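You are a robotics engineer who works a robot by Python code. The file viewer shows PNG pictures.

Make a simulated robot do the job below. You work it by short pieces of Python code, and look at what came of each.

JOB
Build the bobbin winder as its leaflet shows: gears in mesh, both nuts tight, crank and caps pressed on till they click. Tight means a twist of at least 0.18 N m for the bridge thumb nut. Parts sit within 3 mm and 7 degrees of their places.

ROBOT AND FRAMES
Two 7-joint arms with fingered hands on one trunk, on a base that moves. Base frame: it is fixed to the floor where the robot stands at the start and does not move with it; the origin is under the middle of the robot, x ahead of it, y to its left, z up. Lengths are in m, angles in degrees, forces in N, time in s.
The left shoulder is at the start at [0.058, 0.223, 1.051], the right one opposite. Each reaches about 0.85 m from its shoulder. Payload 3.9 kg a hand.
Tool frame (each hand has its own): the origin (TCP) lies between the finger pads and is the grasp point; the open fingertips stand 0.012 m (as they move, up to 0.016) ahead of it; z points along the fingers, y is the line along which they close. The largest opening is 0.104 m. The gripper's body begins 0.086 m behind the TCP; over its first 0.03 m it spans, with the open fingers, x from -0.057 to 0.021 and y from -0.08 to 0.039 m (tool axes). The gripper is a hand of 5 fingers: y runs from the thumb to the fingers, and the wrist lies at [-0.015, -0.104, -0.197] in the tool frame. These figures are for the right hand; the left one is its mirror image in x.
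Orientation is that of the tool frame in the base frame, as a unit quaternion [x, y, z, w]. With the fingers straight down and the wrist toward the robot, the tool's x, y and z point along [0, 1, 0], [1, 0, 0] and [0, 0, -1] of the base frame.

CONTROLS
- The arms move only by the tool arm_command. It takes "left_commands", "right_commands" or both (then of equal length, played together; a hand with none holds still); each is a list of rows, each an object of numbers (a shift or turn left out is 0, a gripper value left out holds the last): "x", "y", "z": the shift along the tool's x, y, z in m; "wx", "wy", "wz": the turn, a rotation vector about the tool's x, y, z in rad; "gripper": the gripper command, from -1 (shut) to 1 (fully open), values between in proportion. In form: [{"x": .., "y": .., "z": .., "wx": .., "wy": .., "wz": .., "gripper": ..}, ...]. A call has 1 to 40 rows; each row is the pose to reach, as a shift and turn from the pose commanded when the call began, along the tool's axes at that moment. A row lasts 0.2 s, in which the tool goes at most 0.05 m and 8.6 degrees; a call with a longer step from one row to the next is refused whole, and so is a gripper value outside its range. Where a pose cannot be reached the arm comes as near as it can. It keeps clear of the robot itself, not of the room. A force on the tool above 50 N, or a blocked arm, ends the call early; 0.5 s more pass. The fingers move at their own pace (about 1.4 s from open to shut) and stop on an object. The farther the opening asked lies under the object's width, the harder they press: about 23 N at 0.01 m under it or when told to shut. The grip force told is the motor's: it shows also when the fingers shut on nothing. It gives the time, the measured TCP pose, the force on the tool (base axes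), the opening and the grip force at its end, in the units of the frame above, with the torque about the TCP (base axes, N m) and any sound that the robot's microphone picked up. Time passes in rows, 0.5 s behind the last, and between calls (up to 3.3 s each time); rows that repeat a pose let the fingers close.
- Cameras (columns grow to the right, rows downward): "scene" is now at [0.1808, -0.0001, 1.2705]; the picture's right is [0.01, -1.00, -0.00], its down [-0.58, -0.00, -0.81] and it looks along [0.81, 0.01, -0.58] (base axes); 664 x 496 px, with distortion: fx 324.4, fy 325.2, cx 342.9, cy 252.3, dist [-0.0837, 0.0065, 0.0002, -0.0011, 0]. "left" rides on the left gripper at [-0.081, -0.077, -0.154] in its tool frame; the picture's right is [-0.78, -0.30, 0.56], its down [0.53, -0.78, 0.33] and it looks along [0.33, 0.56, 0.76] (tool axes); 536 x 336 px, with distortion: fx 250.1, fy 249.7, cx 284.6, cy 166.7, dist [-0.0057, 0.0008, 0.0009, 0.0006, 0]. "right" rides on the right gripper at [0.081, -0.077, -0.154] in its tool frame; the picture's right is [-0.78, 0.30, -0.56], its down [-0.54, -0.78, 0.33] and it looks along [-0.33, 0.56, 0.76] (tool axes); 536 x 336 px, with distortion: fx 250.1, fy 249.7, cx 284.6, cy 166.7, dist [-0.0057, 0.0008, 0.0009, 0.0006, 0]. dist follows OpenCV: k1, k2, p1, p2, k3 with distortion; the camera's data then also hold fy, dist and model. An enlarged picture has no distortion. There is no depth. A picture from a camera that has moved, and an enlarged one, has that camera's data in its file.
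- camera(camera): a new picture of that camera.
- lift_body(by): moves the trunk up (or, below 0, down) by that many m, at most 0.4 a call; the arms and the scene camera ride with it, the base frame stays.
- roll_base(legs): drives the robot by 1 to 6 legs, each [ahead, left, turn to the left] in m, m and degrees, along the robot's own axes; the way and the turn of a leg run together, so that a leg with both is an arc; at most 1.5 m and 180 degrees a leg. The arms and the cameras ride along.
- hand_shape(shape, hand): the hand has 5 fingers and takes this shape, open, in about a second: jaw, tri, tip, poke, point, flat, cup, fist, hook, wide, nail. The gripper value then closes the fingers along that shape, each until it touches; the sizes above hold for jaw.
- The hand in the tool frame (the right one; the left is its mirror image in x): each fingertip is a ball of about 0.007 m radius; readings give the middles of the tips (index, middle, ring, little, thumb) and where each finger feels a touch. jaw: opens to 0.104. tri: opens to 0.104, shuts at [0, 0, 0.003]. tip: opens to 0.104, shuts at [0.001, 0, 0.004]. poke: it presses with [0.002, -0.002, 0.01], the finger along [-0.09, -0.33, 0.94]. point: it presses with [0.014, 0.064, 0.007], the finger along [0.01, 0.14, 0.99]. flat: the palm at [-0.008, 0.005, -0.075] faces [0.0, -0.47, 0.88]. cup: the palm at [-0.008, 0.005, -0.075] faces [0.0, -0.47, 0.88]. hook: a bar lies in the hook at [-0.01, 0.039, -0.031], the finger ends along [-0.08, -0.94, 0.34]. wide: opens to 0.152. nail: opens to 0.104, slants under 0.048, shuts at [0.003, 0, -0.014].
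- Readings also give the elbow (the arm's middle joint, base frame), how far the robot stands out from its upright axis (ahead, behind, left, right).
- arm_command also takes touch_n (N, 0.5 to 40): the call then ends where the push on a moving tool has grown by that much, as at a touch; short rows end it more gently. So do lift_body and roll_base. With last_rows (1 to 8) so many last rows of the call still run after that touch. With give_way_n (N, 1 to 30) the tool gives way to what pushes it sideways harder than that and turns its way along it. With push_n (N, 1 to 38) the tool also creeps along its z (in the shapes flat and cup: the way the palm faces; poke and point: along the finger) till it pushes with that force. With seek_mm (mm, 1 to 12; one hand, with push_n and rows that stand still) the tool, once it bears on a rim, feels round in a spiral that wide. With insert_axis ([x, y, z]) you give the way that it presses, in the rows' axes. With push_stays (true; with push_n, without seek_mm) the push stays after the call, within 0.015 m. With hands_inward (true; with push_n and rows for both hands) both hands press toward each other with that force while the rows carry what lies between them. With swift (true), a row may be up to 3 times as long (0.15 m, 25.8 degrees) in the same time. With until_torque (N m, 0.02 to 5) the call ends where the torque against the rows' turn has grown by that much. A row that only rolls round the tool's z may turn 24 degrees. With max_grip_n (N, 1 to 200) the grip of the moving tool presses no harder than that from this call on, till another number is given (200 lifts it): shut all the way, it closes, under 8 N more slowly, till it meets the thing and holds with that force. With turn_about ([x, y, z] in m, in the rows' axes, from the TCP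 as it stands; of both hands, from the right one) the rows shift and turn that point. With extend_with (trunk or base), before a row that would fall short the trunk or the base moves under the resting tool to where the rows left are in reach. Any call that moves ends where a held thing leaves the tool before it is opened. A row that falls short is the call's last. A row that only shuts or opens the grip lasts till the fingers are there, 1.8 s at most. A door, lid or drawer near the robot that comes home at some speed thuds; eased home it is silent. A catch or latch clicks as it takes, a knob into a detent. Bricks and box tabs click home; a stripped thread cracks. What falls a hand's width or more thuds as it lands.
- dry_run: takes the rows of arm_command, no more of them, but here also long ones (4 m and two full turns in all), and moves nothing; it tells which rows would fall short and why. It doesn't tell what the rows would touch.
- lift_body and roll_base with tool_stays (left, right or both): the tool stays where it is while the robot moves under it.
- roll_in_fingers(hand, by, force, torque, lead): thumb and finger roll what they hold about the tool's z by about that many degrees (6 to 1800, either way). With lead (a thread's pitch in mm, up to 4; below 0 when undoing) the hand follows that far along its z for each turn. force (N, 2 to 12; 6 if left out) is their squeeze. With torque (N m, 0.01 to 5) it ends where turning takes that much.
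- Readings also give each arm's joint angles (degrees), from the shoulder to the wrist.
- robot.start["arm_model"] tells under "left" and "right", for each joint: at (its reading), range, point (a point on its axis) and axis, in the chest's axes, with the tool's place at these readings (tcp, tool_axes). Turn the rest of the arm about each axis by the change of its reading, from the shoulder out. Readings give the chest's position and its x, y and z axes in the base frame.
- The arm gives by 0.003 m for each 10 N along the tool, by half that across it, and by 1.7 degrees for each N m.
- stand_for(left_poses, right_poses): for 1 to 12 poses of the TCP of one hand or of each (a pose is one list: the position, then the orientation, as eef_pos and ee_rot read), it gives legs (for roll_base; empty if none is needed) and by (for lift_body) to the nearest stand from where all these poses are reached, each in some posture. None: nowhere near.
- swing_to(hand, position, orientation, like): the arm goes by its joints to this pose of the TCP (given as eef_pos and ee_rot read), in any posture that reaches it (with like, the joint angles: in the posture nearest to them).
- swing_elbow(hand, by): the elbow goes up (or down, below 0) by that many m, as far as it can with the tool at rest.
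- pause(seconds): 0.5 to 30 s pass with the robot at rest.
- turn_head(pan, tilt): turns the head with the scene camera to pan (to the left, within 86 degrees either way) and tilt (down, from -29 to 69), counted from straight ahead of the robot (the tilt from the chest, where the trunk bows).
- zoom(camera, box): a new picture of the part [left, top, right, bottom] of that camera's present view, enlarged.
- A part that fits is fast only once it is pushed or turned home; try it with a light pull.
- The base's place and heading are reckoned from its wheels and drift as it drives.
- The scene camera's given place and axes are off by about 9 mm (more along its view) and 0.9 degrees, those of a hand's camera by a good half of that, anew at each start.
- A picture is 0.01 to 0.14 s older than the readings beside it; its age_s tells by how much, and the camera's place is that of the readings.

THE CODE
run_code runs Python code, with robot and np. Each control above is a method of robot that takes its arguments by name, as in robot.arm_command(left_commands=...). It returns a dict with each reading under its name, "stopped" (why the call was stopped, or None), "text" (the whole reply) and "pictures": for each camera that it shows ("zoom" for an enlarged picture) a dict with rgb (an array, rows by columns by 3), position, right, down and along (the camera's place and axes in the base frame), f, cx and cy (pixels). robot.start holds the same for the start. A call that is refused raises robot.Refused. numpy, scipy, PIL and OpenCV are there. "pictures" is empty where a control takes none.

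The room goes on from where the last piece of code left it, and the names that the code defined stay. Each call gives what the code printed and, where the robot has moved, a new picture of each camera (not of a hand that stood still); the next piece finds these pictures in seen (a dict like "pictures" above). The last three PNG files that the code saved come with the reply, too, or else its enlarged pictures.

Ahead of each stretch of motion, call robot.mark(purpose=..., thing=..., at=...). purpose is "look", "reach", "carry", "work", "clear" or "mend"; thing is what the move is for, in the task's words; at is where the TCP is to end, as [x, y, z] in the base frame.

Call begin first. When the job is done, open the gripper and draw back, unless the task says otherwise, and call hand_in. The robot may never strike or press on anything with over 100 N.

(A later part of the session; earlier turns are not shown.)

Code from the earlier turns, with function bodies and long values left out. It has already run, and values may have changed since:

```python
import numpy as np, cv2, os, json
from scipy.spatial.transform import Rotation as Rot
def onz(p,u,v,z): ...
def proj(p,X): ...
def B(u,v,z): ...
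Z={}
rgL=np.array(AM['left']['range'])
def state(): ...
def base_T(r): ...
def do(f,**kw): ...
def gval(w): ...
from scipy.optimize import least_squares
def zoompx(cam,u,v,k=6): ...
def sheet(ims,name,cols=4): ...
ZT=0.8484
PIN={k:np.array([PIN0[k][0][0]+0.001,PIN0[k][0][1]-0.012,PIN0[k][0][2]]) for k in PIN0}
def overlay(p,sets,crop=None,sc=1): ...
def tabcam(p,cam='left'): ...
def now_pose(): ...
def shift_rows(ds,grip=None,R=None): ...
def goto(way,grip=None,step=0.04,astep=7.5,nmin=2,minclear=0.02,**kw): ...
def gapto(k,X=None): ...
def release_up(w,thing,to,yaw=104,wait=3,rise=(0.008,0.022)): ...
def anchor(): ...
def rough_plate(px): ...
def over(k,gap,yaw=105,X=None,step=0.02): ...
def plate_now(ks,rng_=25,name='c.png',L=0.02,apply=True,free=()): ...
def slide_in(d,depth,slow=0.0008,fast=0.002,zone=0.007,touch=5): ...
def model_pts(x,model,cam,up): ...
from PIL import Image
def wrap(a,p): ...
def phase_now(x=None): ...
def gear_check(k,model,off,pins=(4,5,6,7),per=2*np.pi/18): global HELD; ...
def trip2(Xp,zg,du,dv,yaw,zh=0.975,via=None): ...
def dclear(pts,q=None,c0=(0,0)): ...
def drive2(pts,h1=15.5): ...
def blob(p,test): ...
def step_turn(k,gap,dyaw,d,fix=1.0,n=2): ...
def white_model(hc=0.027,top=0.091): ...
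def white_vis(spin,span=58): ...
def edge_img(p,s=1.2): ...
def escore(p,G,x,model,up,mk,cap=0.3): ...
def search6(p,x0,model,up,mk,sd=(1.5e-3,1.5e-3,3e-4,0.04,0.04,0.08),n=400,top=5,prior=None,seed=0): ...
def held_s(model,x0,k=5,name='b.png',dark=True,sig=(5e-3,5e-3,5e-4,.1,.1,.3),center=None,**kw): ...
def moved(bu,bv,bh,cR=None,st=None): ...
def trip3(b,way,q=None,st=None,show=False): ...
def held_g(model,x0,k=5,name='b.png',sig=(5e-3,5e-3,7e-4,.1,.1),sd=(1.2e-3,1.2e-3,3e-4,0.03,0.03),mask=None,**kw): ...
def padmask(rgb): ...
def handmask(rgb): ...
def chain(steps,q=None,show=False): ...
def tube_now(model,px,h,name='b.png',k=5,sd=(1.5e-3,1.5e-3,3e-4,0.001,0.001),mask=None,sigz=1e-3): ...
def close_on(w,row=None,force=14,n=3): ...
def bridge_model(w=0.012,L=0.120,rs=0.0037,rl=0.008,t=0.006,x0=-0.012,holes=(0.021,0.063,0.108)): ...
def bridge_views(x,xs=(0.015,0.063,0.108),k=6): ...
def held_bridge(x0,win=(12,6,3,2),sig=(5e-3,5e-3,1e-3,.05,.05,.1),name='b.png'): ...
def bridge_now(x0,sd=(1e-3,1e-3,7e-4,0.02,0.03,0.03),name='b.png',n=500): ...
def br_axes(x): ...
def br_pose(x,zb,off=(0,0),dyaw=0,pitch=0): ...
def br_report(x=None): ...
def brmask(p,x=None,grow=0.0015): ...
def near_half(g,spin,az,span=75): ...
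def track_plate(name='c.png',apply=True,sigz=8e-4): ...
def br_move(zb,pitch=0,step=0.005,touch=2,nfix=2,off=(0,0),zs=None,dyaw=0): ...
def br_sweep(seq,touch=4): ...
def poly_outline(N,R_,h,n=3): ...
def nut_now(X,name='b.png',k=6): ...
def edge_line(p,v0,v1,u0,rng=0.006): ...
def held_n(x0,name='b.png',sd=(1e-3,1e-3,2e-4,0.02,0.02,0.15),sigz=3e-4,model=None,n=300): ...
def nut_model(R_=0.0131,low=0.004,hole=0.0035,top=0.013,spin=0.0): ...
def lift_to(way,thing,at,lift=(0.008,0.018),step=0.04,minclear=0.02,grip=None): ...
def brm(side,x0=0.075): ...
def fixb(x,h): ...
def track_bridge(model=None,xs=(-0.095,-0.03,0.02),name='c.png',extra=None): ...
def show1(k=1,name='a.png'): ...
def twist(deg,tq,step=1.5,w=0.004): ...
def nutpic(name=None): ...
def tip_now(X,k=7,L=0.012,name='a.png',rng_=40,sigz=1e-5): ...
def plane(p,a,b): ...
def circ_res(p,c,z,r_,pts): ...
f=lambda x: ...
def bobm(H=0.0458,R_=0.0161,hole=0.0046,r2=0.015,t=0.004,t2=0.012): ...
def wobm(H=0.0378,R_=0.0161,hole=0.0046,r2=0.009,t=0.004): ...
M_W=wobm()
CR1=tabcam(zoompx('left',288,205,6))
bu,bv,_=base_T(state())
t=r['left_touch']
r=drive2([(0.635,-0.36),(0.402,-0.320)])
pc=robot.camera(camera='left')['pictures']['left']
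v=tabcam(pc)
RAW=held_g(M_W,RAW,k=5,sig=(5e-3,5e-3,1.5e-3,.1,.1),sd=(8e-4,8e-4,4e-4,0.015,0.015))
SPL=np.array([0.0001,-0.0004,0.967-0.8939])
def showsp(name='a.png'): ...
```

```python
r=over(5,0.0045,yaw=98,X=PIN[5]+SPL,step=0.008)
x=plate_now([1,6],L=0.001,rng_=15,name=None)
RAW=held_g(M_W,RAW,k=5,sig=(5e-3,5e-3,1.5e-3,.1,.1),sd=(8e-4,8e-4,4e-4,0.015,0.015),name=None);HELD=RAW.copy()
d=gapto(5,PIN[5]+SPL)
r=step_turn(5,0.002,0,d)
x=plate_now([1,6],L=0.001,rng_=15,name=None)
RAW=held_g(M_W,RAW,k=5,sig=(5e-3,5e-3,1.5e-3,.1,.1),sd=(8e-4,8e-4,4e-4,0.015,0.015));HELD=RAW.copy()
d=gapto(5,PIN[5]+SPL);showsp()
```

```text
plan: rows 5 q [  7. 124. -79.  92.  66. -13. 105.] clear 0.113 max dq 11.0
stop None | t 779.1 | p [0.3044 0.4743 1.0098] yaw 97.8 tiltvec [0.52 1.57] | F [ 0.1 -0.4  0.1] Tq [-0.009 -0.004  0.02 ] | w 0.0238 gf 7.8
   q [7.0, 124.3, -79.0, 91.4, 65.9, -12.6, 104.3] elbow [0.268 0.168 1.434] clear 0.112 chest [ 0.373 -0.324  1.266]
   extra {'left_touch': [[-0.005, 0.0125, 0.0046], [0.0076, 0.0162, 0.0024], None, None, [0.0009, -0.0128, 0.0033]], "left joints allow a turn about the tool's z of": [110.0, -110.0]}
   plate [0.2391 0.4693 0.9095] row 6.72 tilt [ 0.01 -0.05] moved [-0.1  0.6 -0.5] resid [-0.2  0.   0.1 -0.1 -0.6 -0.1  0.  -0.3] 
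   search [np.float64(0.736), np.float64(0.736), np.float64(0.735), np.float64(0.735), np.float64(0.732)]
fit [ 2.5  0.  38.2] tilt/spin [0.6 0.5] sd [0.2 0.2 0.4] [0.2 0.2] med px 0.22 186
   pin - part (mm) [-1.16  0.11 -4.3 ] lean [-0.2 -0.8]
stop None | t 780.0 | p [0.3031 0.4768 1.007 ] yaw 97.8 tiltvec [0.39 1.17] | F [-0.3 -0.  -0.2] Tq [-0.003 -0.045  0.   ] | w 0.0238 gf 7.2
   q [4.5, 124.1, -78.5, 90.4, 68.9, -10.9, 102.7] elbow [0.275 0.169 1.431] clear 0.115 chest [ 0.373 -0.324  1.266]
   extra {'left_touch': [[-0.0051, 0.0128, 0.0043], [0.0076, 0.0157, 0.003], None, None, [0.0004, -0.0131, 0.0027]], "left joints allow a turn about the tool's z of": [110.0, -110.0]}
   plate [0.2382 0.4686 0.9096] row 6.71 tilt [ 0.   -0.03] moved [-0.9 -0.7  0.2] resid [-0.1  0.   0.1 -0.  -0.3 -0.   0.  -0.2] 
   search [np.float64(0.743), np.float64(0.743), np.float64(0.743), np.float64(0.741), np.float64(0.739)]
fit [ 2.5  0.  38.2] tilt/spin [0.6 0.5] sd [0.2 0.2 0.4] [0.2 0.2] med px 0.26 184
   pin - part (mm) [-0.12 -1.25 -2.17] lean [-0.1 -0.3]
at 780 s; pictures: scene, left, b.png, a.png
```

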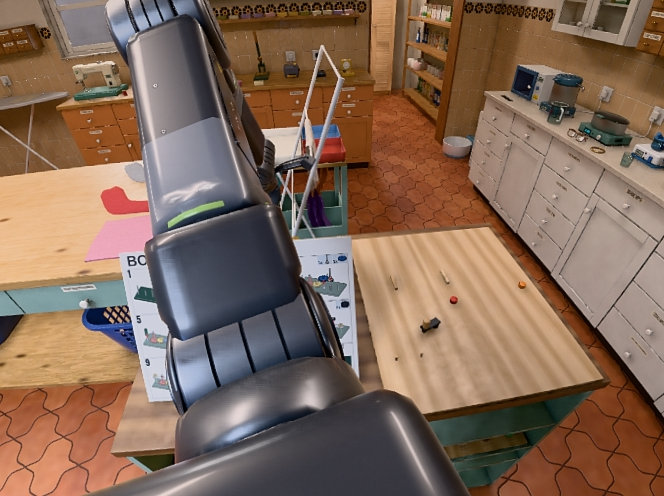

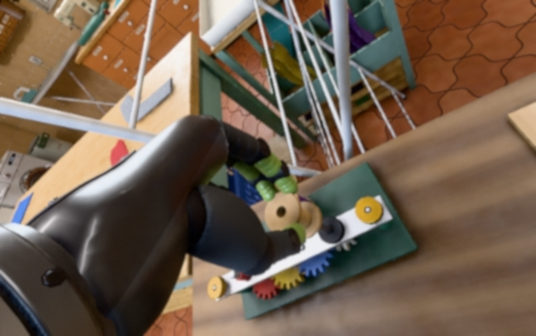

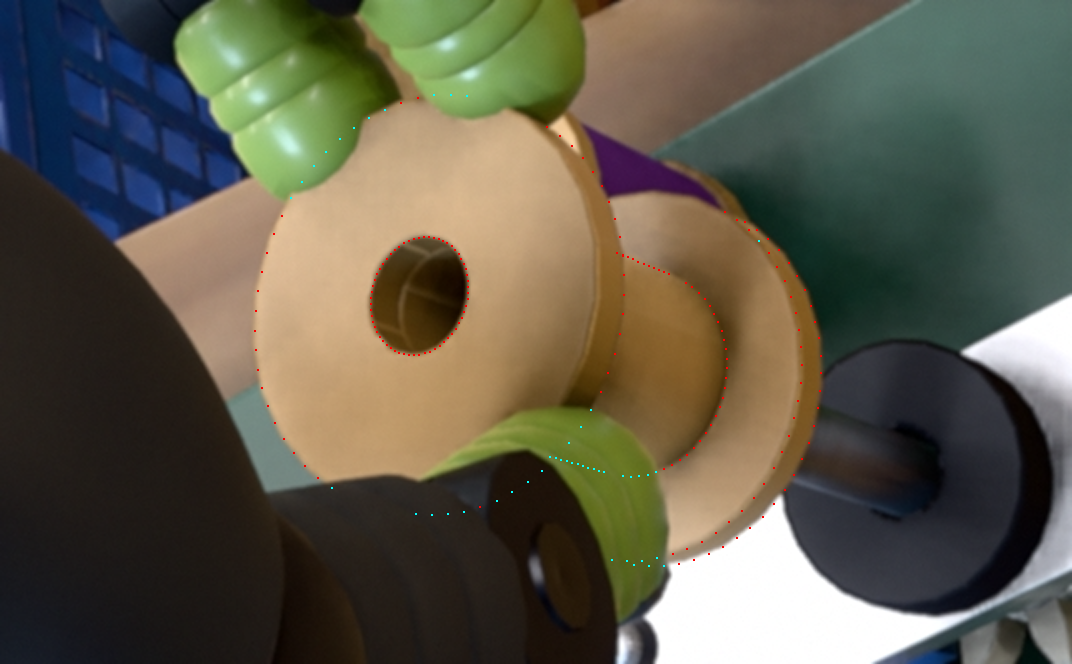

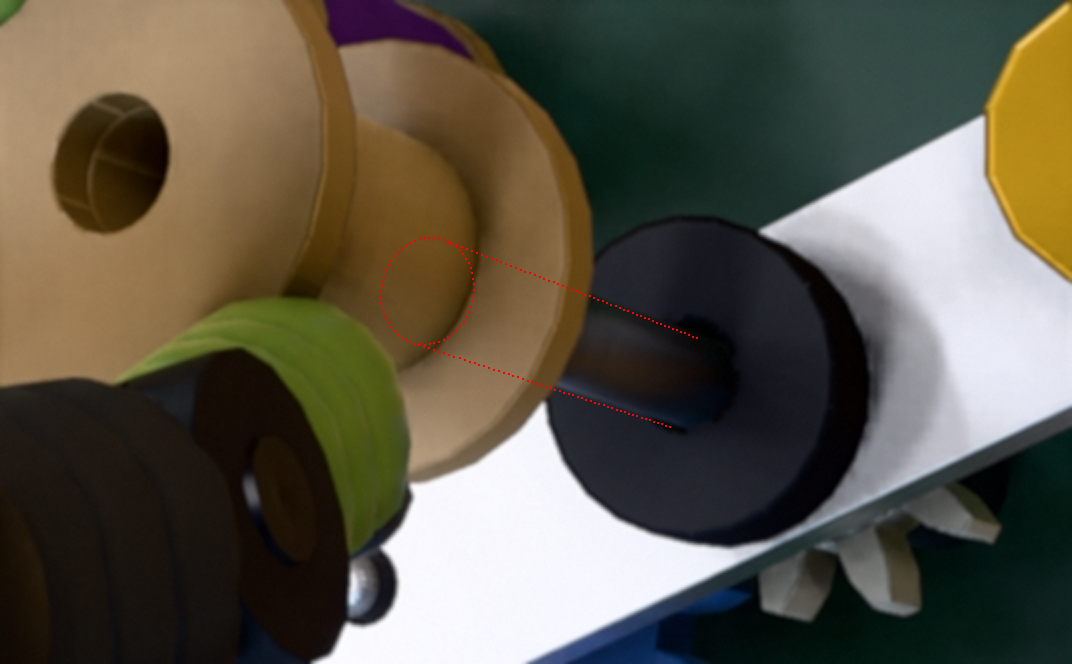

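```python
z0=now_pose()[0][2]
r=slide_in(d*[0.8,0.8,1],0.0500,zone=0.005,fast=0.004,touch=3.0)
print('sank',(z0-now_pose()[0][2])*1e3, r['left_fingertips'])
x=plate_now([1,6],L=0.001,rng_=15,name=None)
RAW=held_g(M_W,RAW,k=5,sig=(5e-3,5e-3,1.5e-3,.1,.1),sd=(6e-4,6e-4,8e-4,0.02,0.02));HELD=RAW.copy()
d=gapto(5,PIN[5]+SPL)
```

```text
stop None | t 783.9 | p [0.3034 0.4748 0.9535] yaw 97.8 tiltvec [0.39 1.17] | F [-0.9  0.5 -0.6] Tq [-0.015  0.037 -0.01 ] | w 0.0238 gf 7.5
   q [16.1, 116.1, -83.7, 88.2, 54.3, -17.3, 110.5] elbow [0.246 0.188 1.388] clear 0.087 chest [ 0.373 -0.324  1.266]
   extra {'left_touch': [[-0.0051, 0.0128, 0.0041], [0.0087, 0.0163, 0.0029], None, None, [0.0007, -0.013, 0.0026]], "left joints allow a turn about the tool's z of": [100.0, -110.0]}
sank 52.447651497249396 [[-0.0084, 0.0169, 0.0035], [0.0095, 0.0204, 0.0026], [0.025, -0.0049, -0.0661], [0.0366, -0.0061, -0.0694], [0.0001, -0.0193, 0.0035]]
   plate [0.2388 0.4693 0.9093] row 6.75 tilt [ 0.01 -0.06] moved [ 0.6  0.7 -0.3] resid [-0.2  0.   0.1 -0.  -0.7  0.1  0.  -0.3] 
   search [np.float64(0.659), np.float64(0.655), np.float64(0.652), np.float64(0.651), np.float64(0.651)]
fit [ 3.  -0.1 38. ] tilt/spin [0.7 1.3] sd [0.2 0.2 0.4] [0.2 0.2] med px 0.27 177
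   pin - part (mm) [-0.49  0.53 49.85] lean [ 0.6 -0.2]
at 784 s; pictures: scene, left, b.png
```

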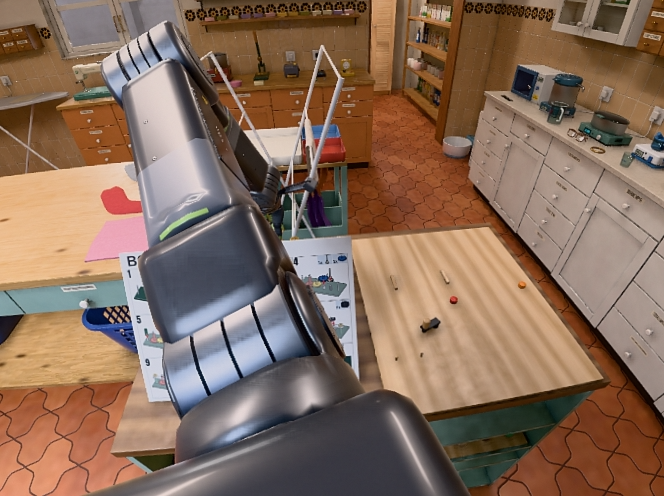

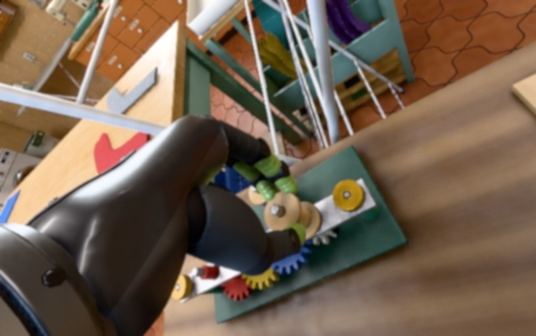

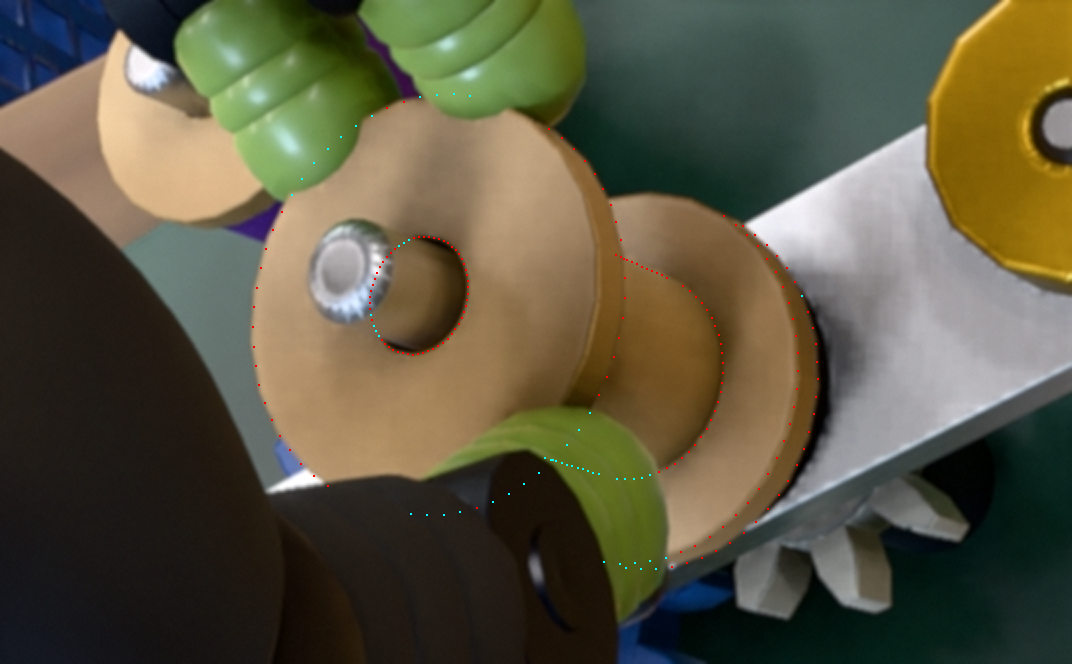

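```python
r=release_up(0.046,'empty wooden bobbin',np.array([0.315,0.477,0.998]),yaw=94,wait=3,rise=(0.007,0.02,0.033))
x=plate_now([1,6],L=0.001,rng_=15,name=None)
X5=tube_now(M_W,np.r_[PIN[5][:2],0.918],0.038,k=6,mask=padmask,sigz=3e-3);print(X5,PIN[5])
print(type(Z['crankA']), Z['crankA'].keys() if isinstance(Z['crankA'],dict) else '')
sheet([Z['crankA']['rgb'],Z['crankB']['rgb']],'a.png',2)
```

```text
plan [  2. 123. -77.  89.  71.  -9.  98.] 0.086 4.6
stop None | t 787.1 | p [0.3148 0.4763 0.9993] yaw 94.2 tiltvec [-0.03 -0.36] | F [-0.2  1.2 -0.8] Tq [0.   0.   0.02] | w 0.045 gf 0.1
   q [-1.4, 123.5, -76.1, 89.2, 72.4, -6.7, 99.1] elbow [0.29  0.178 1.43 ] clear 0.115 chest [ 0.373 -0.323  1.266]
   extra {"left joints allow a turn about the tool's z of": [100.0, -110.0]}
   plate [0.2383 0.4686 0.9097] row 6.76 tilt [ 0.   -0.02] moved [-0.4 -0.7  0.4] resid [-0.1  0.   0.  -0.  -0.2  0.   0.  -0.1] 
   search [np.float64(0.765), np.float64(0.765)]
fit [301.1 475.6 916.8] tilt/spin [-0. -0.] sd [0.2 0.1 0.4] [0.1 0.1] med px 0.37 218
[0.3011 0.4756 0.9168] [0.3009 0.476  0.8937]
<class 'dict'> dict_keys(['position', 'right', 'down', 'along', 'f', 'cx', 'cy', 'age_s', 'rgb'])
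at 787 s; pictures: scene, left, b.png, a.png
```

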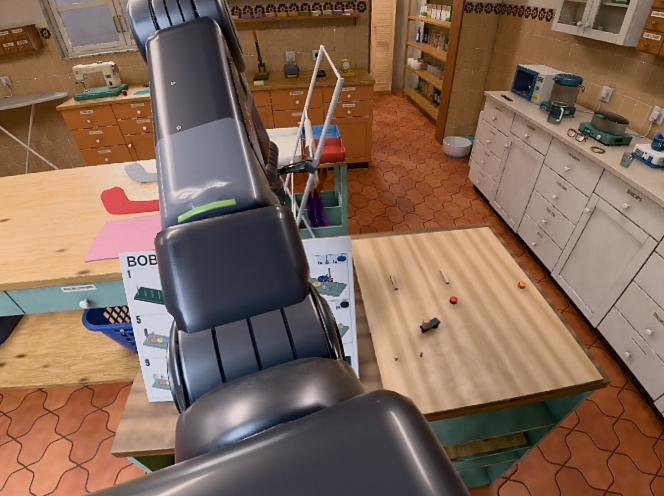

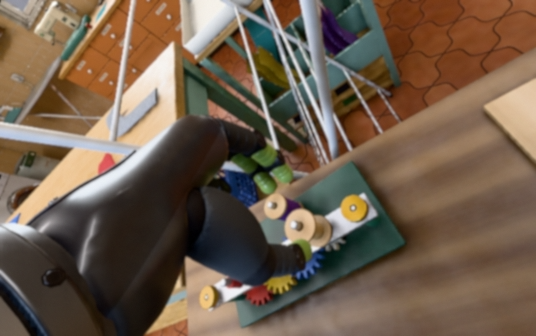

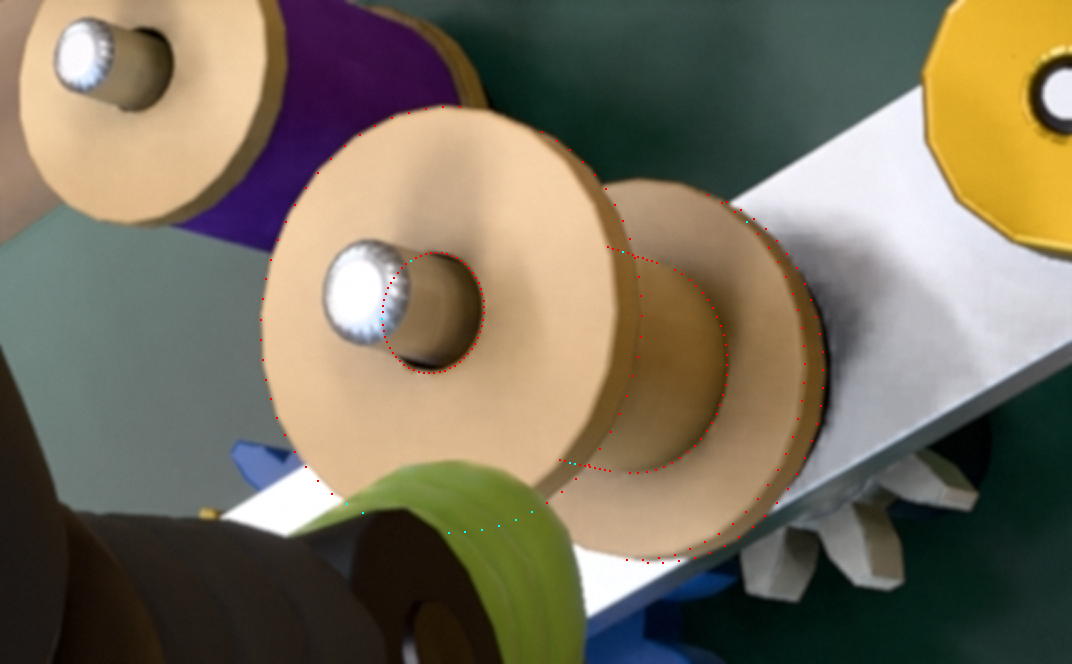

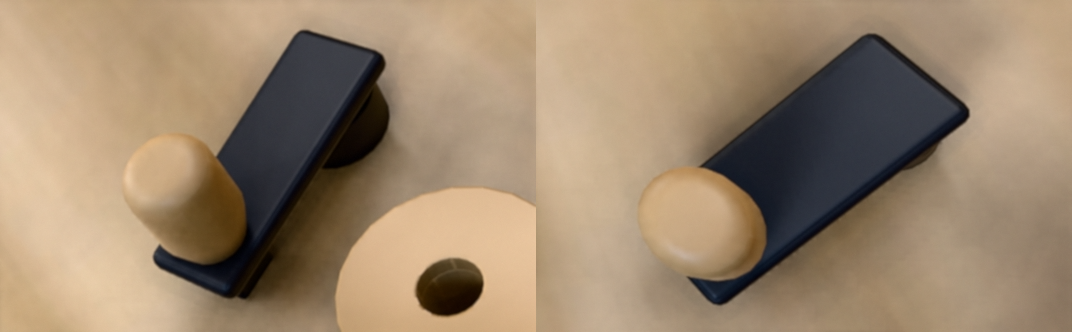

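```python
def gam(a,g=0.55): return (255*(a/255.0)**g).astype(np.uint8)
for n,p in (('a.png',Z['crankA']),('b.png',Z['crankB']),('c.png',CR1)):
    Image.fromarray(gam(p['rgb'])).resize((1072,672),Image.LANCZOS).save(n);print(np.round(p['position'],3),np.round(p['along'],2),p['f'])
```

```text
[0.624 0.039 1.096] [-0.29  0.58 -0.76] 1472.2
[0.653 0.177 1.061] [-0.44  0.48 -0.76] 983.5
[0.675 0.031 1.096] [ 0.    0.64 -0.77] 1479.0
at 787 s; pictures: a.png, b.png, c.png
```

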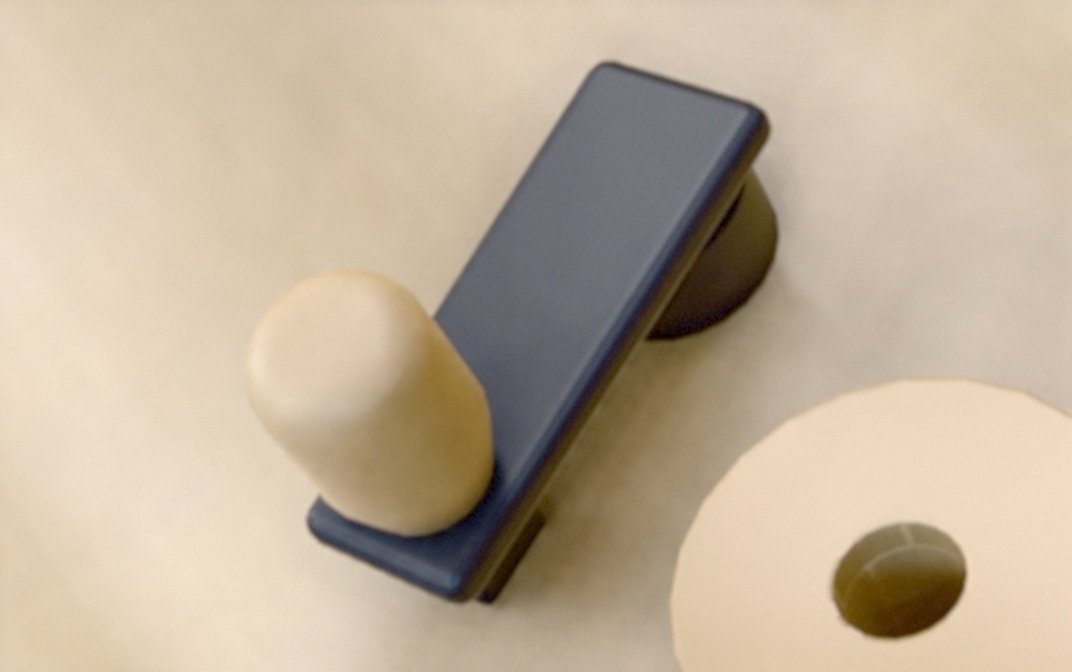

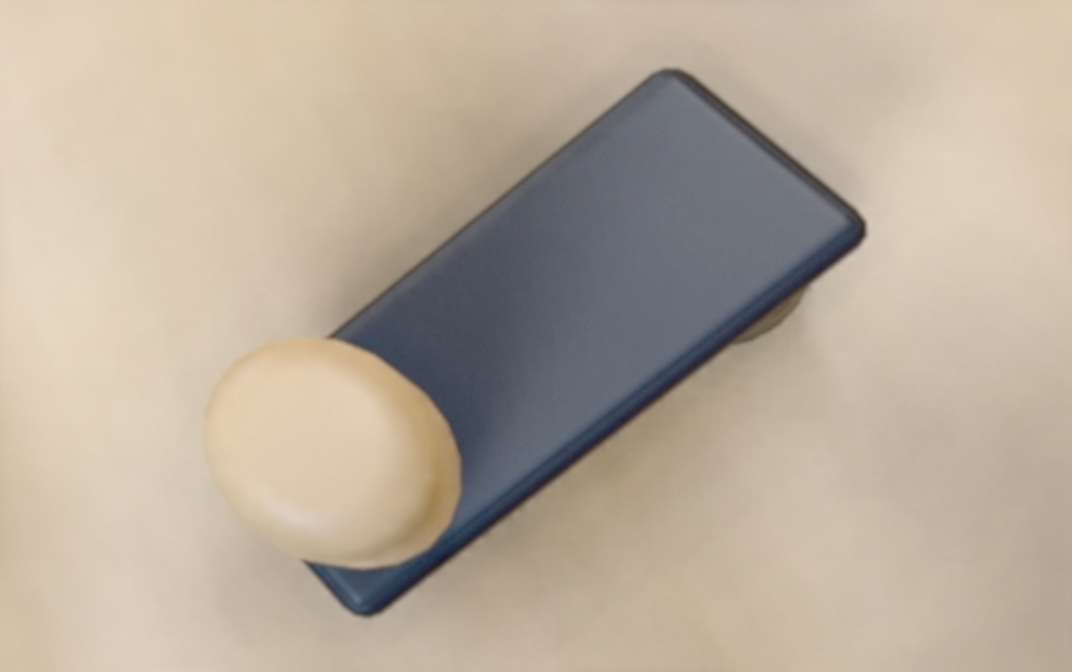

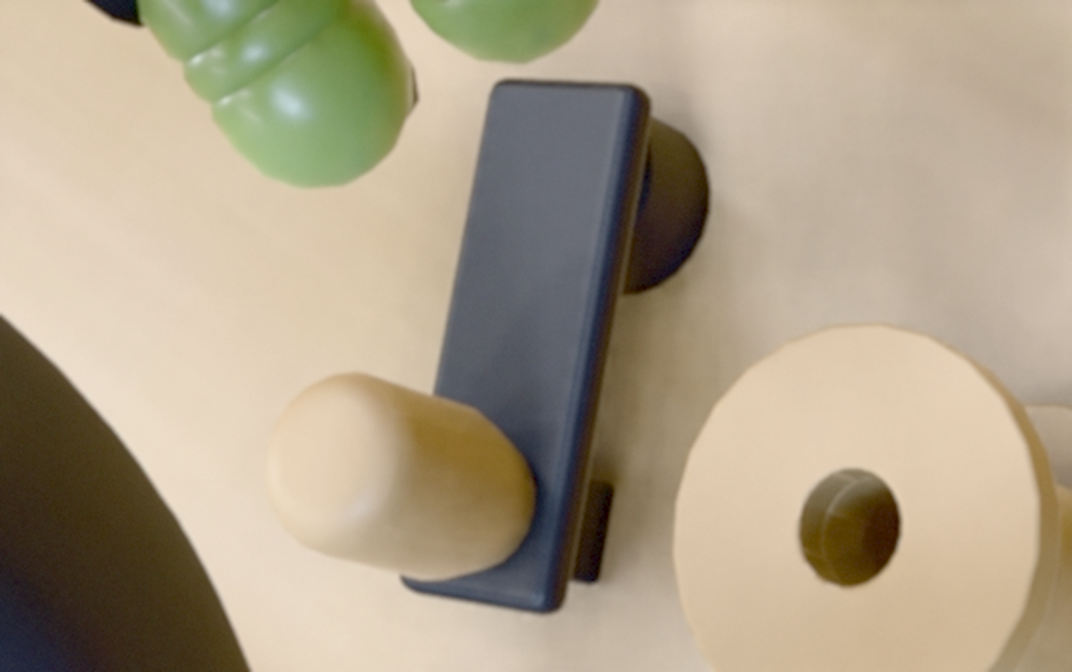

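```python
from scipy.spatial import ConvexHull
_ph=np.linspace(0,2*np.pi,48,endpoint=False)
_sp=np.array([[np.cos(a)*np.cos(b),np.sin(a)*np.cos(b),np.sin(b)] for a in np.linspace(0,2*np.pi,16,endpoint=False) for b in np.linspace(-np.pi/2,np.pi/2,7)])
def cyl(cx,r_,z0,z1,b=0.0):
    rings=[(r_,z0)]+([(r_,z1)] if not b else [(r_-b+b*np.cos(t),z1-b+b*np.sin(t)) for t in np.linspace(0,np.pi/2,5)])
    return np.vstack([np.c_[cx+rr*np.cos(_ph),rr*np.sin(_ph),np.full(48,zz)] for rr,zz in rings])
def rbox(x0,x1,w,z0,z1,b):
    C=np.array([[x,y,z] for x in (x0+b,x1-b) for y in (-w+b,w-b) for z in (z0+b,z1-b)]);return (C[:,None]+b*_sp[None]).reshape(-1,3)
def crank_parts(s):
    Rs,hs,ht,e0,L1,w,Lk,Rk,hk,fx,fw,b=s
    return dict(sock=cyl(0,Rs,0,hs),arm=rbox(-e0,L1,w,hs,ht,b),knob=cyl(Lk,Rk,ht,hk,0.003),foot=rbox(Lk-fx,Lk+fx,fw,0,hs,0.0004))
def sdist(P,Q):
    h=ConvexHull(P);return (Q@h.equations[:,:2].T+h.equations[:,2]).max(1)
def dark_contour(p,thr=75):
    a=p['rgb'].astype(float);m=((a.max(2)<thr)|((a[...,2]>a[...,0]*1.05)&(a.max(2)<130))).astype(np.uint8);n,lab,st,_=cv2.connectedComponentsWithStats(m)
    k=max(range(1,n),key=lambda i:st[i,4]*(abs(st[i,0]+st[i,2]/2-270)<120));c=max(cv2.findContours((lab==k).astype(np.uint8),cv2.RETR_EXTERNAL,cv2.CHAIN_APPROX_NONE)[0],key=len)[:,0].astype(float);return c[::3]
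views=[Z['crankA'],Z['crankB'],CR1]
knobpts=[[(350,270),(247,370),(275,300),(410,292),(285,447),(455,352),(420,536),(494,450),(475,510),(340,513)],
         [(300,337),(205,430),(235,365),(240,520),(360,567),(462,470),(435,545),(410,380)],
         [(350,373),(268,465),(290,405),(310,548),(430,580),(537,495),(510,555),(470,405),(420,391)]]
knobpts=[np.array(k)/2-0.25 for k in knobpts];cont=[dark_contour(p) for p in views]
def toW(P,x): c,s=np.cos(x[2]),np.sin(x[2]);return P@np.array([[c,s,0],[-s,c,0],[0,0,1]])+[x[0],x[1],ZT+(x[3] if len(x)>3 else 0)]
S0=np.array([0.009,0.014,0.02,0.009,0.045,0.009,0.036,0.008,0.045,0.006,0.005,0.0012])
X0=[]
for p,k,ks in zip(views,[(345,350),(320,440),(330,460)],[(680,130),(730,180),(560,125)]):
    a=onz(p,k[0]/2,k[1]/2,ZT+0.045);b=onz(p,ks[0]/2,ks[1]/2,ZT+0.02);X0.append([b[0],b[1],np.arctan2(*(a-b)[1::-1]),0])
def res(z):
    s=z[:12];e=[]
    for i,p in enumerate(views):
        x=z[12+4*i:16+4*i];H={n:proj(p,toW(P,x)) for n,P in crank_parts(s).items()}
        dk=sdist(H['knob'],cont[i]);dd=np.min([sdist(H[n],cont[i]) for n in ('sock','arm','foot')],0)+0.5
        e+=list(dd*keep[i]*0.5)+list(sdist(H['knob'],knobpts[i]))+[x[3]/0.001]
    return np.array(e)
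keep=[(sdist(k,c)>5).astype(float) for k,c in zip(knobpts,cont)]
o=least_squares(res,np.r_[S0,np.ravel(X0)],x_scale=1e-3,loss='soft_l1');CS=o.x[:12]
print(dict(zip('Rs hs ht e0 L1 w Lk Rk hk fx fw b'.split(),(CS*1e3).round(1))));print(o.x[12:].reshape(3,4)*[1,1,57.3,1e3],np.abs(o.fun).mean())
ims=[]
for i,p in enumerate(views):
    im=cv2.resize(gam(p['rgb']),None,fx=1.5,fy=1.5)
    for n,P in crank_parts(CS).items():
        Q=proj(p,toW(P,o.x[12+4*i:16+4*i]));cv2.polylines(im,[np.round((Q[ConvexHull(Q).vertices]+0.5)*1.5*8-4).astype(np.int32)],True,(255,0,0),1,cv2.LINE_AA,3)
    ims.append(im[:,150:650])
sheet(ims,'a.png',3);CRX=o.x[20:24]
```

```text
{'Rs': np.float64(9.1), 'hs': np.float64(5.6), 'ht': np.float64(17.4), 'e0': np.float64(9.1), 'L1': np.float64(40.0), 'w': np.float64(8.6), 'Lk': np.float64(31.8), 'Rk': np.float64(7.8), 'hk': np.float64(41.1), 'fx': np.float64(2.8), 'fw': np.float64(7.3), 'b': np.float64(1.8)}
[[   0.6536    0.2031 -155.142    -0.7152]
 [   0.6622    0.2048 -155.7967    2.9964]
 [   0.6527    0.2014 -156.5023   -0.2202]] 1.3298655010654428
at 787 s; pictures: a.png
```

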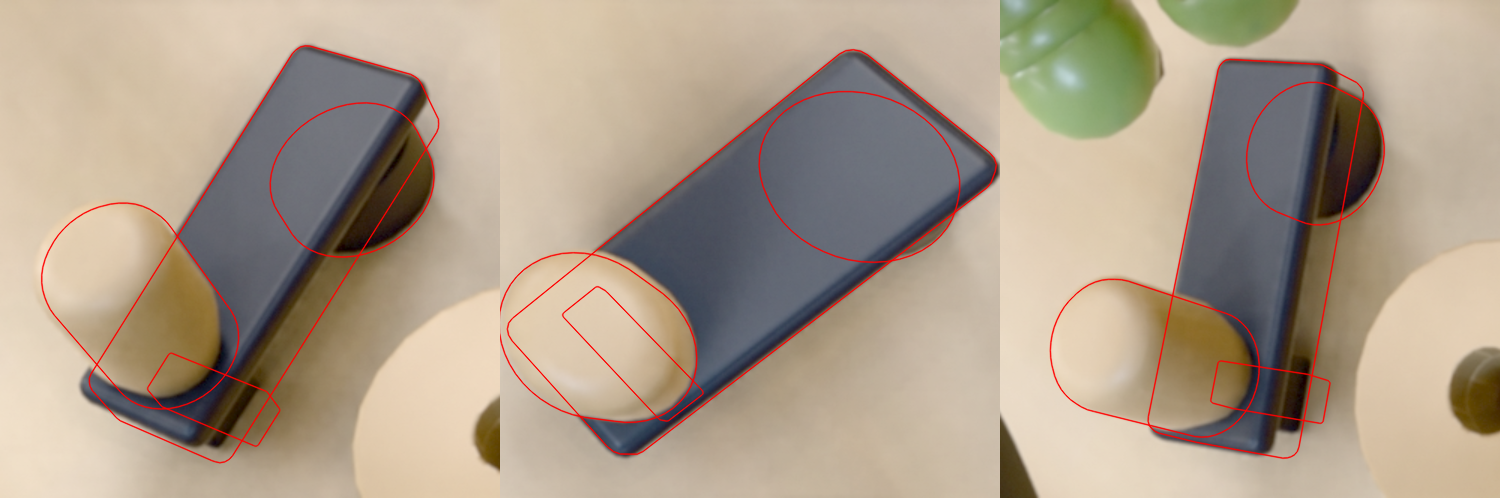

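```python
PT=[dict(arm=[(595,68),(500,220),(440,310),(620,64),(750,100),(770,128),(760,155),(636,352),(600,408),(470,597),(450,601),(380,570),(312,535),(307,518)],sock=[(777,232),(765,195),(760,285),(715,326),(665,339)],foot=[(545,518),(495,602),(520,560)]),
    dict(arm=[(655,72),(500,198),(340,329),(685,72),(780,150),(862,220),(860,245),(700,370),(520,505),(380,612),(352,610),(310,568)],sock=[(803,298),(775,329),(742,342)]),
    dict(arm=[(493,88),(464,235),(436,388),(510,79),(630,84),(650,105),(617,310),(589,470),(562,605),(545,612),(410,590),(401,578)],sock=[(709,195),(690,142),(660,122),(685,263),(635,293)],foot=[(613,488),(599,580),(606,535),(585,582),(603,482)])]
PT=[{k:np.array(v_)/2-0.25 for k,v_ in d_.items()} for d_ in PT]
for d_,k in zip(PT,knobpts): d_['knob']=k
def res(z):
    s=z[:12];e=[]
    for i,p in enumerate(views):
        x=z[12+4*i:16+4*i];H={n:proj(p,toW(P,x)) for n,P in crank_parts(s).items()}
        for n,Q in PT[i].items(): e+=list(sdist(H[n],Q))
        e+=[x[3]/0.001]
    return np.array(e)
o=least_squares(res,np.r_[S0,np.ravel(X0)],x_scale=1e-3,loss='soft_l1');CS=o.x[:12]
sd=np.sqrt(np.diag(np.linalg.pinv(o.jac.T@o.jac)))
print({k:(round(a*1e3,1),round(b*1e3,1)) for k,a,b in zip('Rs hs ht e0 L1 w Lk Rk hk fx fw b'.split(),CS.tolist(),sd.tolist())});print(o.x[12:].reshape(3,4)*[1,1,57.3,1e3],np.abs(o.fun).mean())
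ims=[]
for i,p in enumerate(views):
    im=cv2.resize(gam(p['rgb']),None,fx=1.5,fy=1.5)
    for n,P in crank_parts(CS).items():
        Q=proj(p,toW(P,o.x[12+4*i:16+4*i]));cv2.polylines(im,[np.round((Q[ConvexHull(Q).vertices]+0.5)*1.5*8-4).astype(np.int32)],True,(255,0,0),1,cv2.LINE_AA,3)
    ims.append(im[:,150:660])
sheet(ims,'a.png',3);CRX=o.x[20:24]
```

```text
{'Rs': (8.9, 0.1), 'hs': (10.3, 0.5), 'ht': (18.1, 0.5), 'e0': (9.2, 0.2), 'L1': (41.6, 0.2), 'w': (8.9, 0.1), 'Lk': (32.3, 0.2), 'Rk': (7.9, 0.1), 'hk': (41.0, 0.4), 'fx': (4.8, 0.2), 'fw': (4.1, 0.3), 'b': (3.1, 0.3)}
[[   0.6537    0.2028 -156.5524   -0.202 ]
 [   0.6628    0.2048 -155.8842    0.8953]
 [   0.6529    0.2018 -156.356    -0.4044]] 0.9807866435899079
at 787 s; pictures: a.png
```

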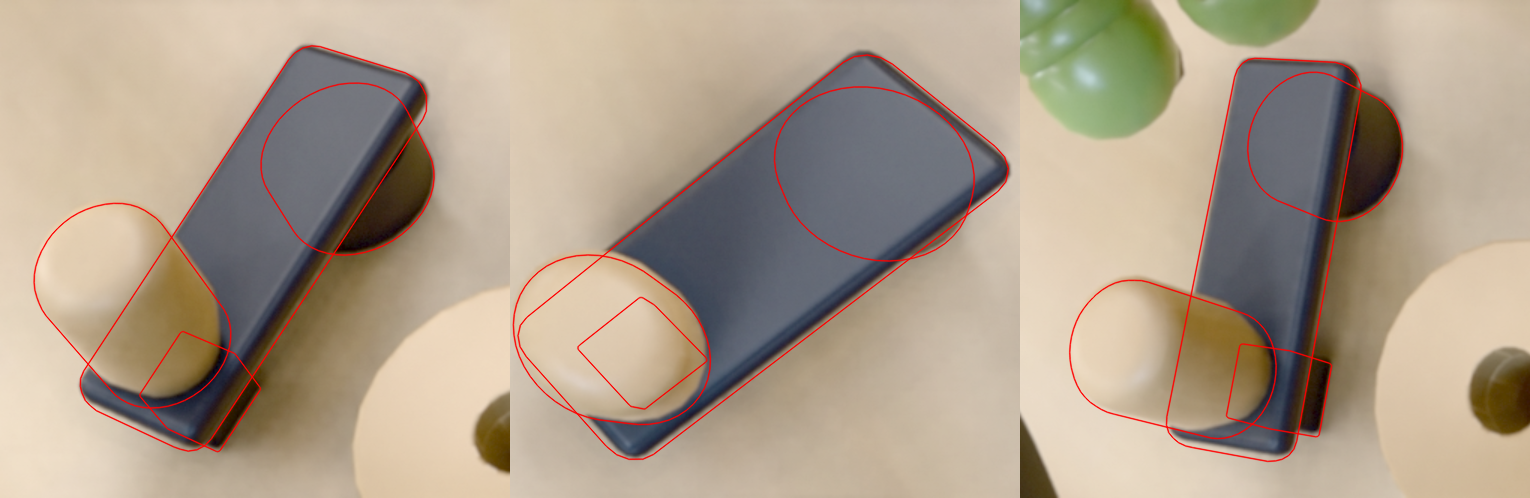

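```python
def rcyl(cx,r_,z0,z1,b):
    rings=[(r_-b+b*np.cos(t),z1-b+b*np.sin(t)) for t in np.linspace(0,np.pi/2,5)]+[(r_-b+b*np.cos(t),z0+b-b*np.sin(t)) for t in np.linspace(0,np.pi/2,5)]
    return np.vstack([np.c_[cx+rr*np.cos(_ph),rr*np.sin(_ph),np.full(48,zz)] for rr,zz in rings])
def crank_parts(s):
    Rs,hs,ht,e0,L1,w,Lk,Rk,hk,fx,fw,b=s
    return dict(sock=cyl(0,Rs,0,hs),arm=rbox(-e0,L1,w,hs,ht,0.0013),knob=rcyl(Lk,Rk,ht,hk,b),foot=rbox(Lk-fx,Lk+fx,fw,0,hs,0.0004))
S0[11]=0.003
def res(z):
    s=z[:12];e=[];Rp=Rot.from_rotvec([0,z[24],0]).as_matrix()
    for i,p in enumerate(views):
        x=z[12+4*i:16+4*i];H={n:proj(p,toW(P@Rp.T,x)) for n,P in crank_parts(s).items()}
        for n,Q in PT[i].items(): e+=list(sdist(H[n],Q))
        e+=[x[3]/0.001]
    return np.r_[e,z[24]/0.05]
o=least_squares(res,np.r_[S0,np.ravel(X0),0],x_scale=1e-3,loss='soft_l1');CS=o.x[:12]
sd=np.sqrt(np.diag(np.linalg.pinv(o.jac.T@o.jac)))
print({k:(round(a*1e3,1),round(b*1e3,1)) for k,a,b in zip('Rs hs ht e0 L1 w Lk Rk hk fx fw b'.split(),CS.tolist(),sd.tolist())});print(o.x[12:24].reshape(3,4)*[1,1,57.3,1e3],np.abs(o.fun).mean(),'pitch',np.degrees(o.x[24]))
print(o.fun.round(1))
ims=[]
for i,p in enumerate(views):
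    im=cv2.resize(gam(p['rgb']),None,fx=1.5,fy=1.5)
    for n,P in crank_parts(CS).items():
        Q=proj(p,toW(P@Rot.from_rotvec([0,o.x[24],0]).as_matrix().T,o.x[12+4*i:16+4*i]));cv2.polylines(im,[np.round((Q[ConvexHull(Q).vertices]+0.5)*1.5*8-4).astype(np.int32)],True,(255,0,0),1,cv2.LINE_AA,3)
    ims.append(im[:,150:660])
sheet(ims,'a.png',3);CRX=o.x[20:24]
```

```text
{'Rs': (9.0, 0.1), 'hs': (12.1, 0.4), 'ht': (16.0, 0.4), 'e0': (9.0, 0.2), 'L1': (41.3, 0.2), 'w': (8.9, 0.1), 'Lk': (32.5, 0.2), 'Rk': (8.0, 0.1), 'hk': (42.6, 0.5), 'fx': (4.8, 0.1), 'fw': (3.7, 0.2), 'b': (5.1, 0.5)}
[[   0.6535    0.2025 -155.6049    0.3677]
 [   0.6626    0.2049 -155.8205   -0.1573]
 [   0.6529    0.2018 -155.3866   -0.1822]] 0.6143987659958602 pitch -0.2040985709715014
[ 0.1 -1.2 -0.2  1.   1.8 -1.9  0.2  1.4  1.4 -1.8  0.7  0.8 -0.3 -0.2 -0.4 -0.7 -0.2  0.6 -0.4 -0.1  0.9  0.   0.4 -0.5  1.9 -0.4 -1.3 -1.1 -0.3 -4.3  1.4
 -0.4  0.4  1.2  0.8 -0.   0.3 -0.6 -2.1 -0.   1.  -0.1 -0.1 -1.2  0.3  0.7  0.8 -0.4  1.1 -0.4 -0.2  0.6  0.4 -0.5  0.5  1.6 -0.2 -0.4  0.1 -0.2  0.5 -0.1
 -0.7  0.3  0.1 -1.4 -0.1  0.2 -0.1  0.1  0.   0.   0.2 -0.4 -0.6  0.1 -0.2  0.3 -0.2  0.  -1.  -0.4  0.7  0.2  0.9 -0.5  0.8 -0.5 -0.2 -0.1]
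at 787 s; pictures: a.png
```

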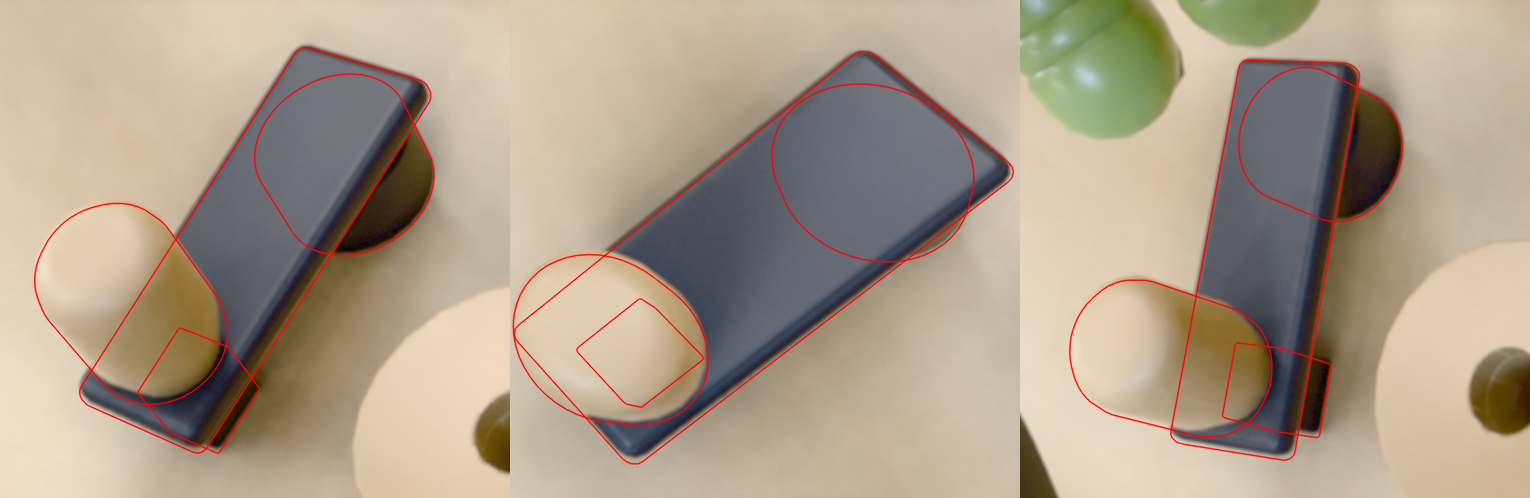

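```python
print(rgL.round(0).tolist())
CP=np.array([0.650,0.2005,0.8654])
print(base_T(state()))
for b in [(0.66,-0.36),(0.70,-0.40),(0.62,-0.33),(0.72,-0.33),(0.70,-0.46),(0.78,-0.40)]:
    print('---',b)
    chain([('b',(0.6,-0.33,15.5)),('b',(b[0],b[1],15.5)),
       ('a',[(np.array([0.66,0.30,0.97]),30),(CP+[0,0.01,0.08],-45),(CP+[0,0,0.06],-65.5)]),('a',[(CP,-65.5)]),('a',[(CP+[0,0,0.05],-65.5),(np.array([0.66,0.30,0.97]),20),(np.array([b[0]-0.10,b[1]+0.79,1.0]),97)])])
```

```text
[[-66.0, 170.0], [-23.0, 147.0], [-147.0, 147.0], [2.0, 144.0], [-164.0, 164.0], [-115.0, 115.0], [-172.0, 172.0]]
(np.float64(0.40760280647672836), np.float64(-0.3156539341596216), np.float64(15.334949376179946))
--- (0.66, -0.36)
  drive [ 0.6  -0.33 15.5 ] tcp [0.505 0.462 1.   ] 94 clear 0.105
  drive [ 0.66 -0.36 15.5 ] tcp [0.565 0.432 1.   ] 94 clear 0.102
  arm rows 24 q [ 22. 110. -78.  92. -21.  60.  43.] elbow [0.49 0.15 1.35] clear 0.036 margin 37 dq 9.3
  arm rows 2 q [ 21. 102. -81.  86. -21.  56.  39.] elbow [0.51 0.17 1.31] clear 0.048 margin 45 dq 4.3
  arm rows 25 q [ -0. 124. -76.  90.  69.  -9. 104.] elbow [0.54 0.13 1.43] clear 0.037 margin 23 dq 6.9
--- (0.7, -0.4)
  drive [ 0.6  -0.33 15.5 ] tcp [0.505 0.462 1.   ] 94 clear 0.105
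  drive [ 0.7 -0.4 15.5] tcp [0.605 0.392 1.   ] 94 clear 0.096
  arm rows 24 q [ 20. 109. -81.  81. -17.  67.  34.] elbow [0.54 0.12 1.35] clear 0.036 margin 38 dq 7.8
  arm rows 2 q [ 19. 100. -84.  75. -15.  64.  30.] elbow [0.55 0.13 1.3 ] clear 0.048 margin 47 dq 4.4
  arm rows 25 q [  1. 124. -76.  90.  70. -10. 103.] elbow [0.57 0.09 1.43] clear 0.037 margin 23 dq 5.9
--- (0.62, -0.33)
  drive [ 0.6  -0.33 15.5 ] tcp [0.505 0.462 1.   ] 94 clear 0.105
  drive [ 0.62 -0.33 15.5 ] tcp [0.525 0.462 1.   ] 94 clear 0.106
  arm rows 24 q [ 18. 109. -70.  99. -24.  54.  51.] elbow [0.46 0.19 1.35] clear 0.036 margin 38 dq 10.2
  arm rows 2 q [ 16. 101. -72.  93. -25.  51.  48.] elbow [0.47 0.2  1.31] clear 0.048 margin 46 dq 4.4
  arm rows 25 q [ -1. 124. -76.  90.  69.  -9. 105.] elbow [0.5  0.16 1.43] clear 0.037 margin 23 dq 7.4
--- (0.72, -0.33)
  drive [ 0.6  -0.33 15.5 ] tcp [0.505 0.462 1.   ] 94 clear 0.105
  drive [ 0.72 -0.33 15.5 ] tcp [0.625 0.462 1.   ] 94 clear 0.106
  arm rows 24 q [ 35. 116. -95.  99. -24.  58.  38.] elbow [0.51 0.16 1.37] clear 0.036 margin 31 dq 11.0
  arm rows 2 q [  37.  107. -102.   93.  -21.   53.   33.] elbow [0.53 0.18 1.33] clear 0.048 margin 40 dq 4.5
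  arm rows 25 q [ -1. 124. -76.  90.  69.  -9. 104.] elbow [0.6  0.16 1.43] clear 0.037 margin 23 dq 8.1
--- (0.7, -0.46)
  drive [ 0.6  -0.33 15.5 ] tcp [0.505 0.462 1.   ] 94 clear 0.105
  drive [ 0.7  -0.46 15.5 ] tcp [0.605 0.332 1.   ] 94 clear 0.072
  arm rows 24 q [  2. 102. -65.  62. -12.  78.  30.] elbow [0.57 0.07 1.31] clear 0.036 margin 37 dq 5.6
  arm rows 2 q [  2.  92. -63.  54. -17.  77.  29.] elbow [0.57 0.08 1.26] clear 0.048 margin 38 dq 5.0
  arm rows 25 q [  3. 123. -77.  90.  71. -12. 100.] elbow [0.56 0.03 1.43] clear 0.037 margin 24 dq 6.5
--- (0.78, -0.4)
  drive [ 0.6  -0.33 15.5 ] tcp [0.505 0.462 1.   ] 94 clear 0.105
  drive [ 0.78 -0.4  15.5 ] tcp [0.685 0.392 1.   ] 94 clear 0.104
  arm rows 24 q [ 30. 112. -99.  78. -15.  70.  23.] elbow [0.59 0.11 1.35] clear 0.036 margin 35 dq 9.0
  arm rows 2 q [  32.  103. -106.   72.  -10.   67.   18.] elbow [0.61 0.12 1.31] clear 0.048 margin 41 dq 4.7
  arm rows 25 q [  1. 124. -76.  90.  70. -10. 102.] elbow [0.65 0.09 1.43] clear 0.036 margin 23 dq 6.5
at 787 s; pictures: none, as the robot has not moved
```

```python
way=[(np.array([0.685,0.33,0.975]),25),(CP+[0.022,0.025,0.075],-48),(CP+[0,0,0.05],-65.5)]
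chain([('b',(0.6,-0.335,15.5)),('b',(0.70,-0.37,15.5)),('a',way)])
robot.mark(purpose='reach',thing='crank',at=list(B(*CP)))
r=drive2([(0.6,-0.335),(0.70,-0.37)])
r=goto(way,grip=gval(0.036),astep=8.0)
```

```text
drive [ 0.6   -0.335 15.5  ] tcp [0.505 0.457 1.   ] 94 clear 0.101
  drive [ 0.7  -0.37 15.5 ] tcp [0.605 0.422 1.   ] 94 clear 0.101
  arm rows 24 q [ 13. 111. -79.  89. -12.  60.  30.] elbow [0.54 0.15 1.36] clear 0.045 margin 36 dq 6.7
stop None | t 790.1 | p [0.6032 0.4164 1.0006] yaw 94.6 tiltvec [-0.08 -0.14] | F [ 0.  -0.1  0.2] Tq [ 0.011 -0.028 -0.04 ] | w 0.045 gf 0.0
   q [-1.3, 123.5, -76.1, 89.2, 72.3, -6.8, 99.2] elbow [0.582 0.119 1.43 ] clear 0.122 chest [ 0.67  -0.383  1.266]
   base [ 0.7014 -0.375  15.5349] min clear 0.101
   plan: rows 23 q [ 12. 110. -79.  87. -12.  61.  30.] clear 0.045 max dq 6.6
stop None | t 795.1 | p [0.65   0.2018 0.9141] yaw -65.7 tiltvec [0.42 0.18] | F [-0.1  0.1 -0.8] Tq [ 0.017 -0.015 -0.01 ] | w 0.036 gf 0.0
   q [12.4, 110.0, -79.2, 86.9, -11.7, 61.4, 29.1] elbow [0.546 0.14  1.363] clear 0.043 chest [ 0.668 -0.383  1.266]
   extra {"left joints allow a turn about the tool's z of": [190.0, -250.0]}
at 795 s; pictures: scene, right, left
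```

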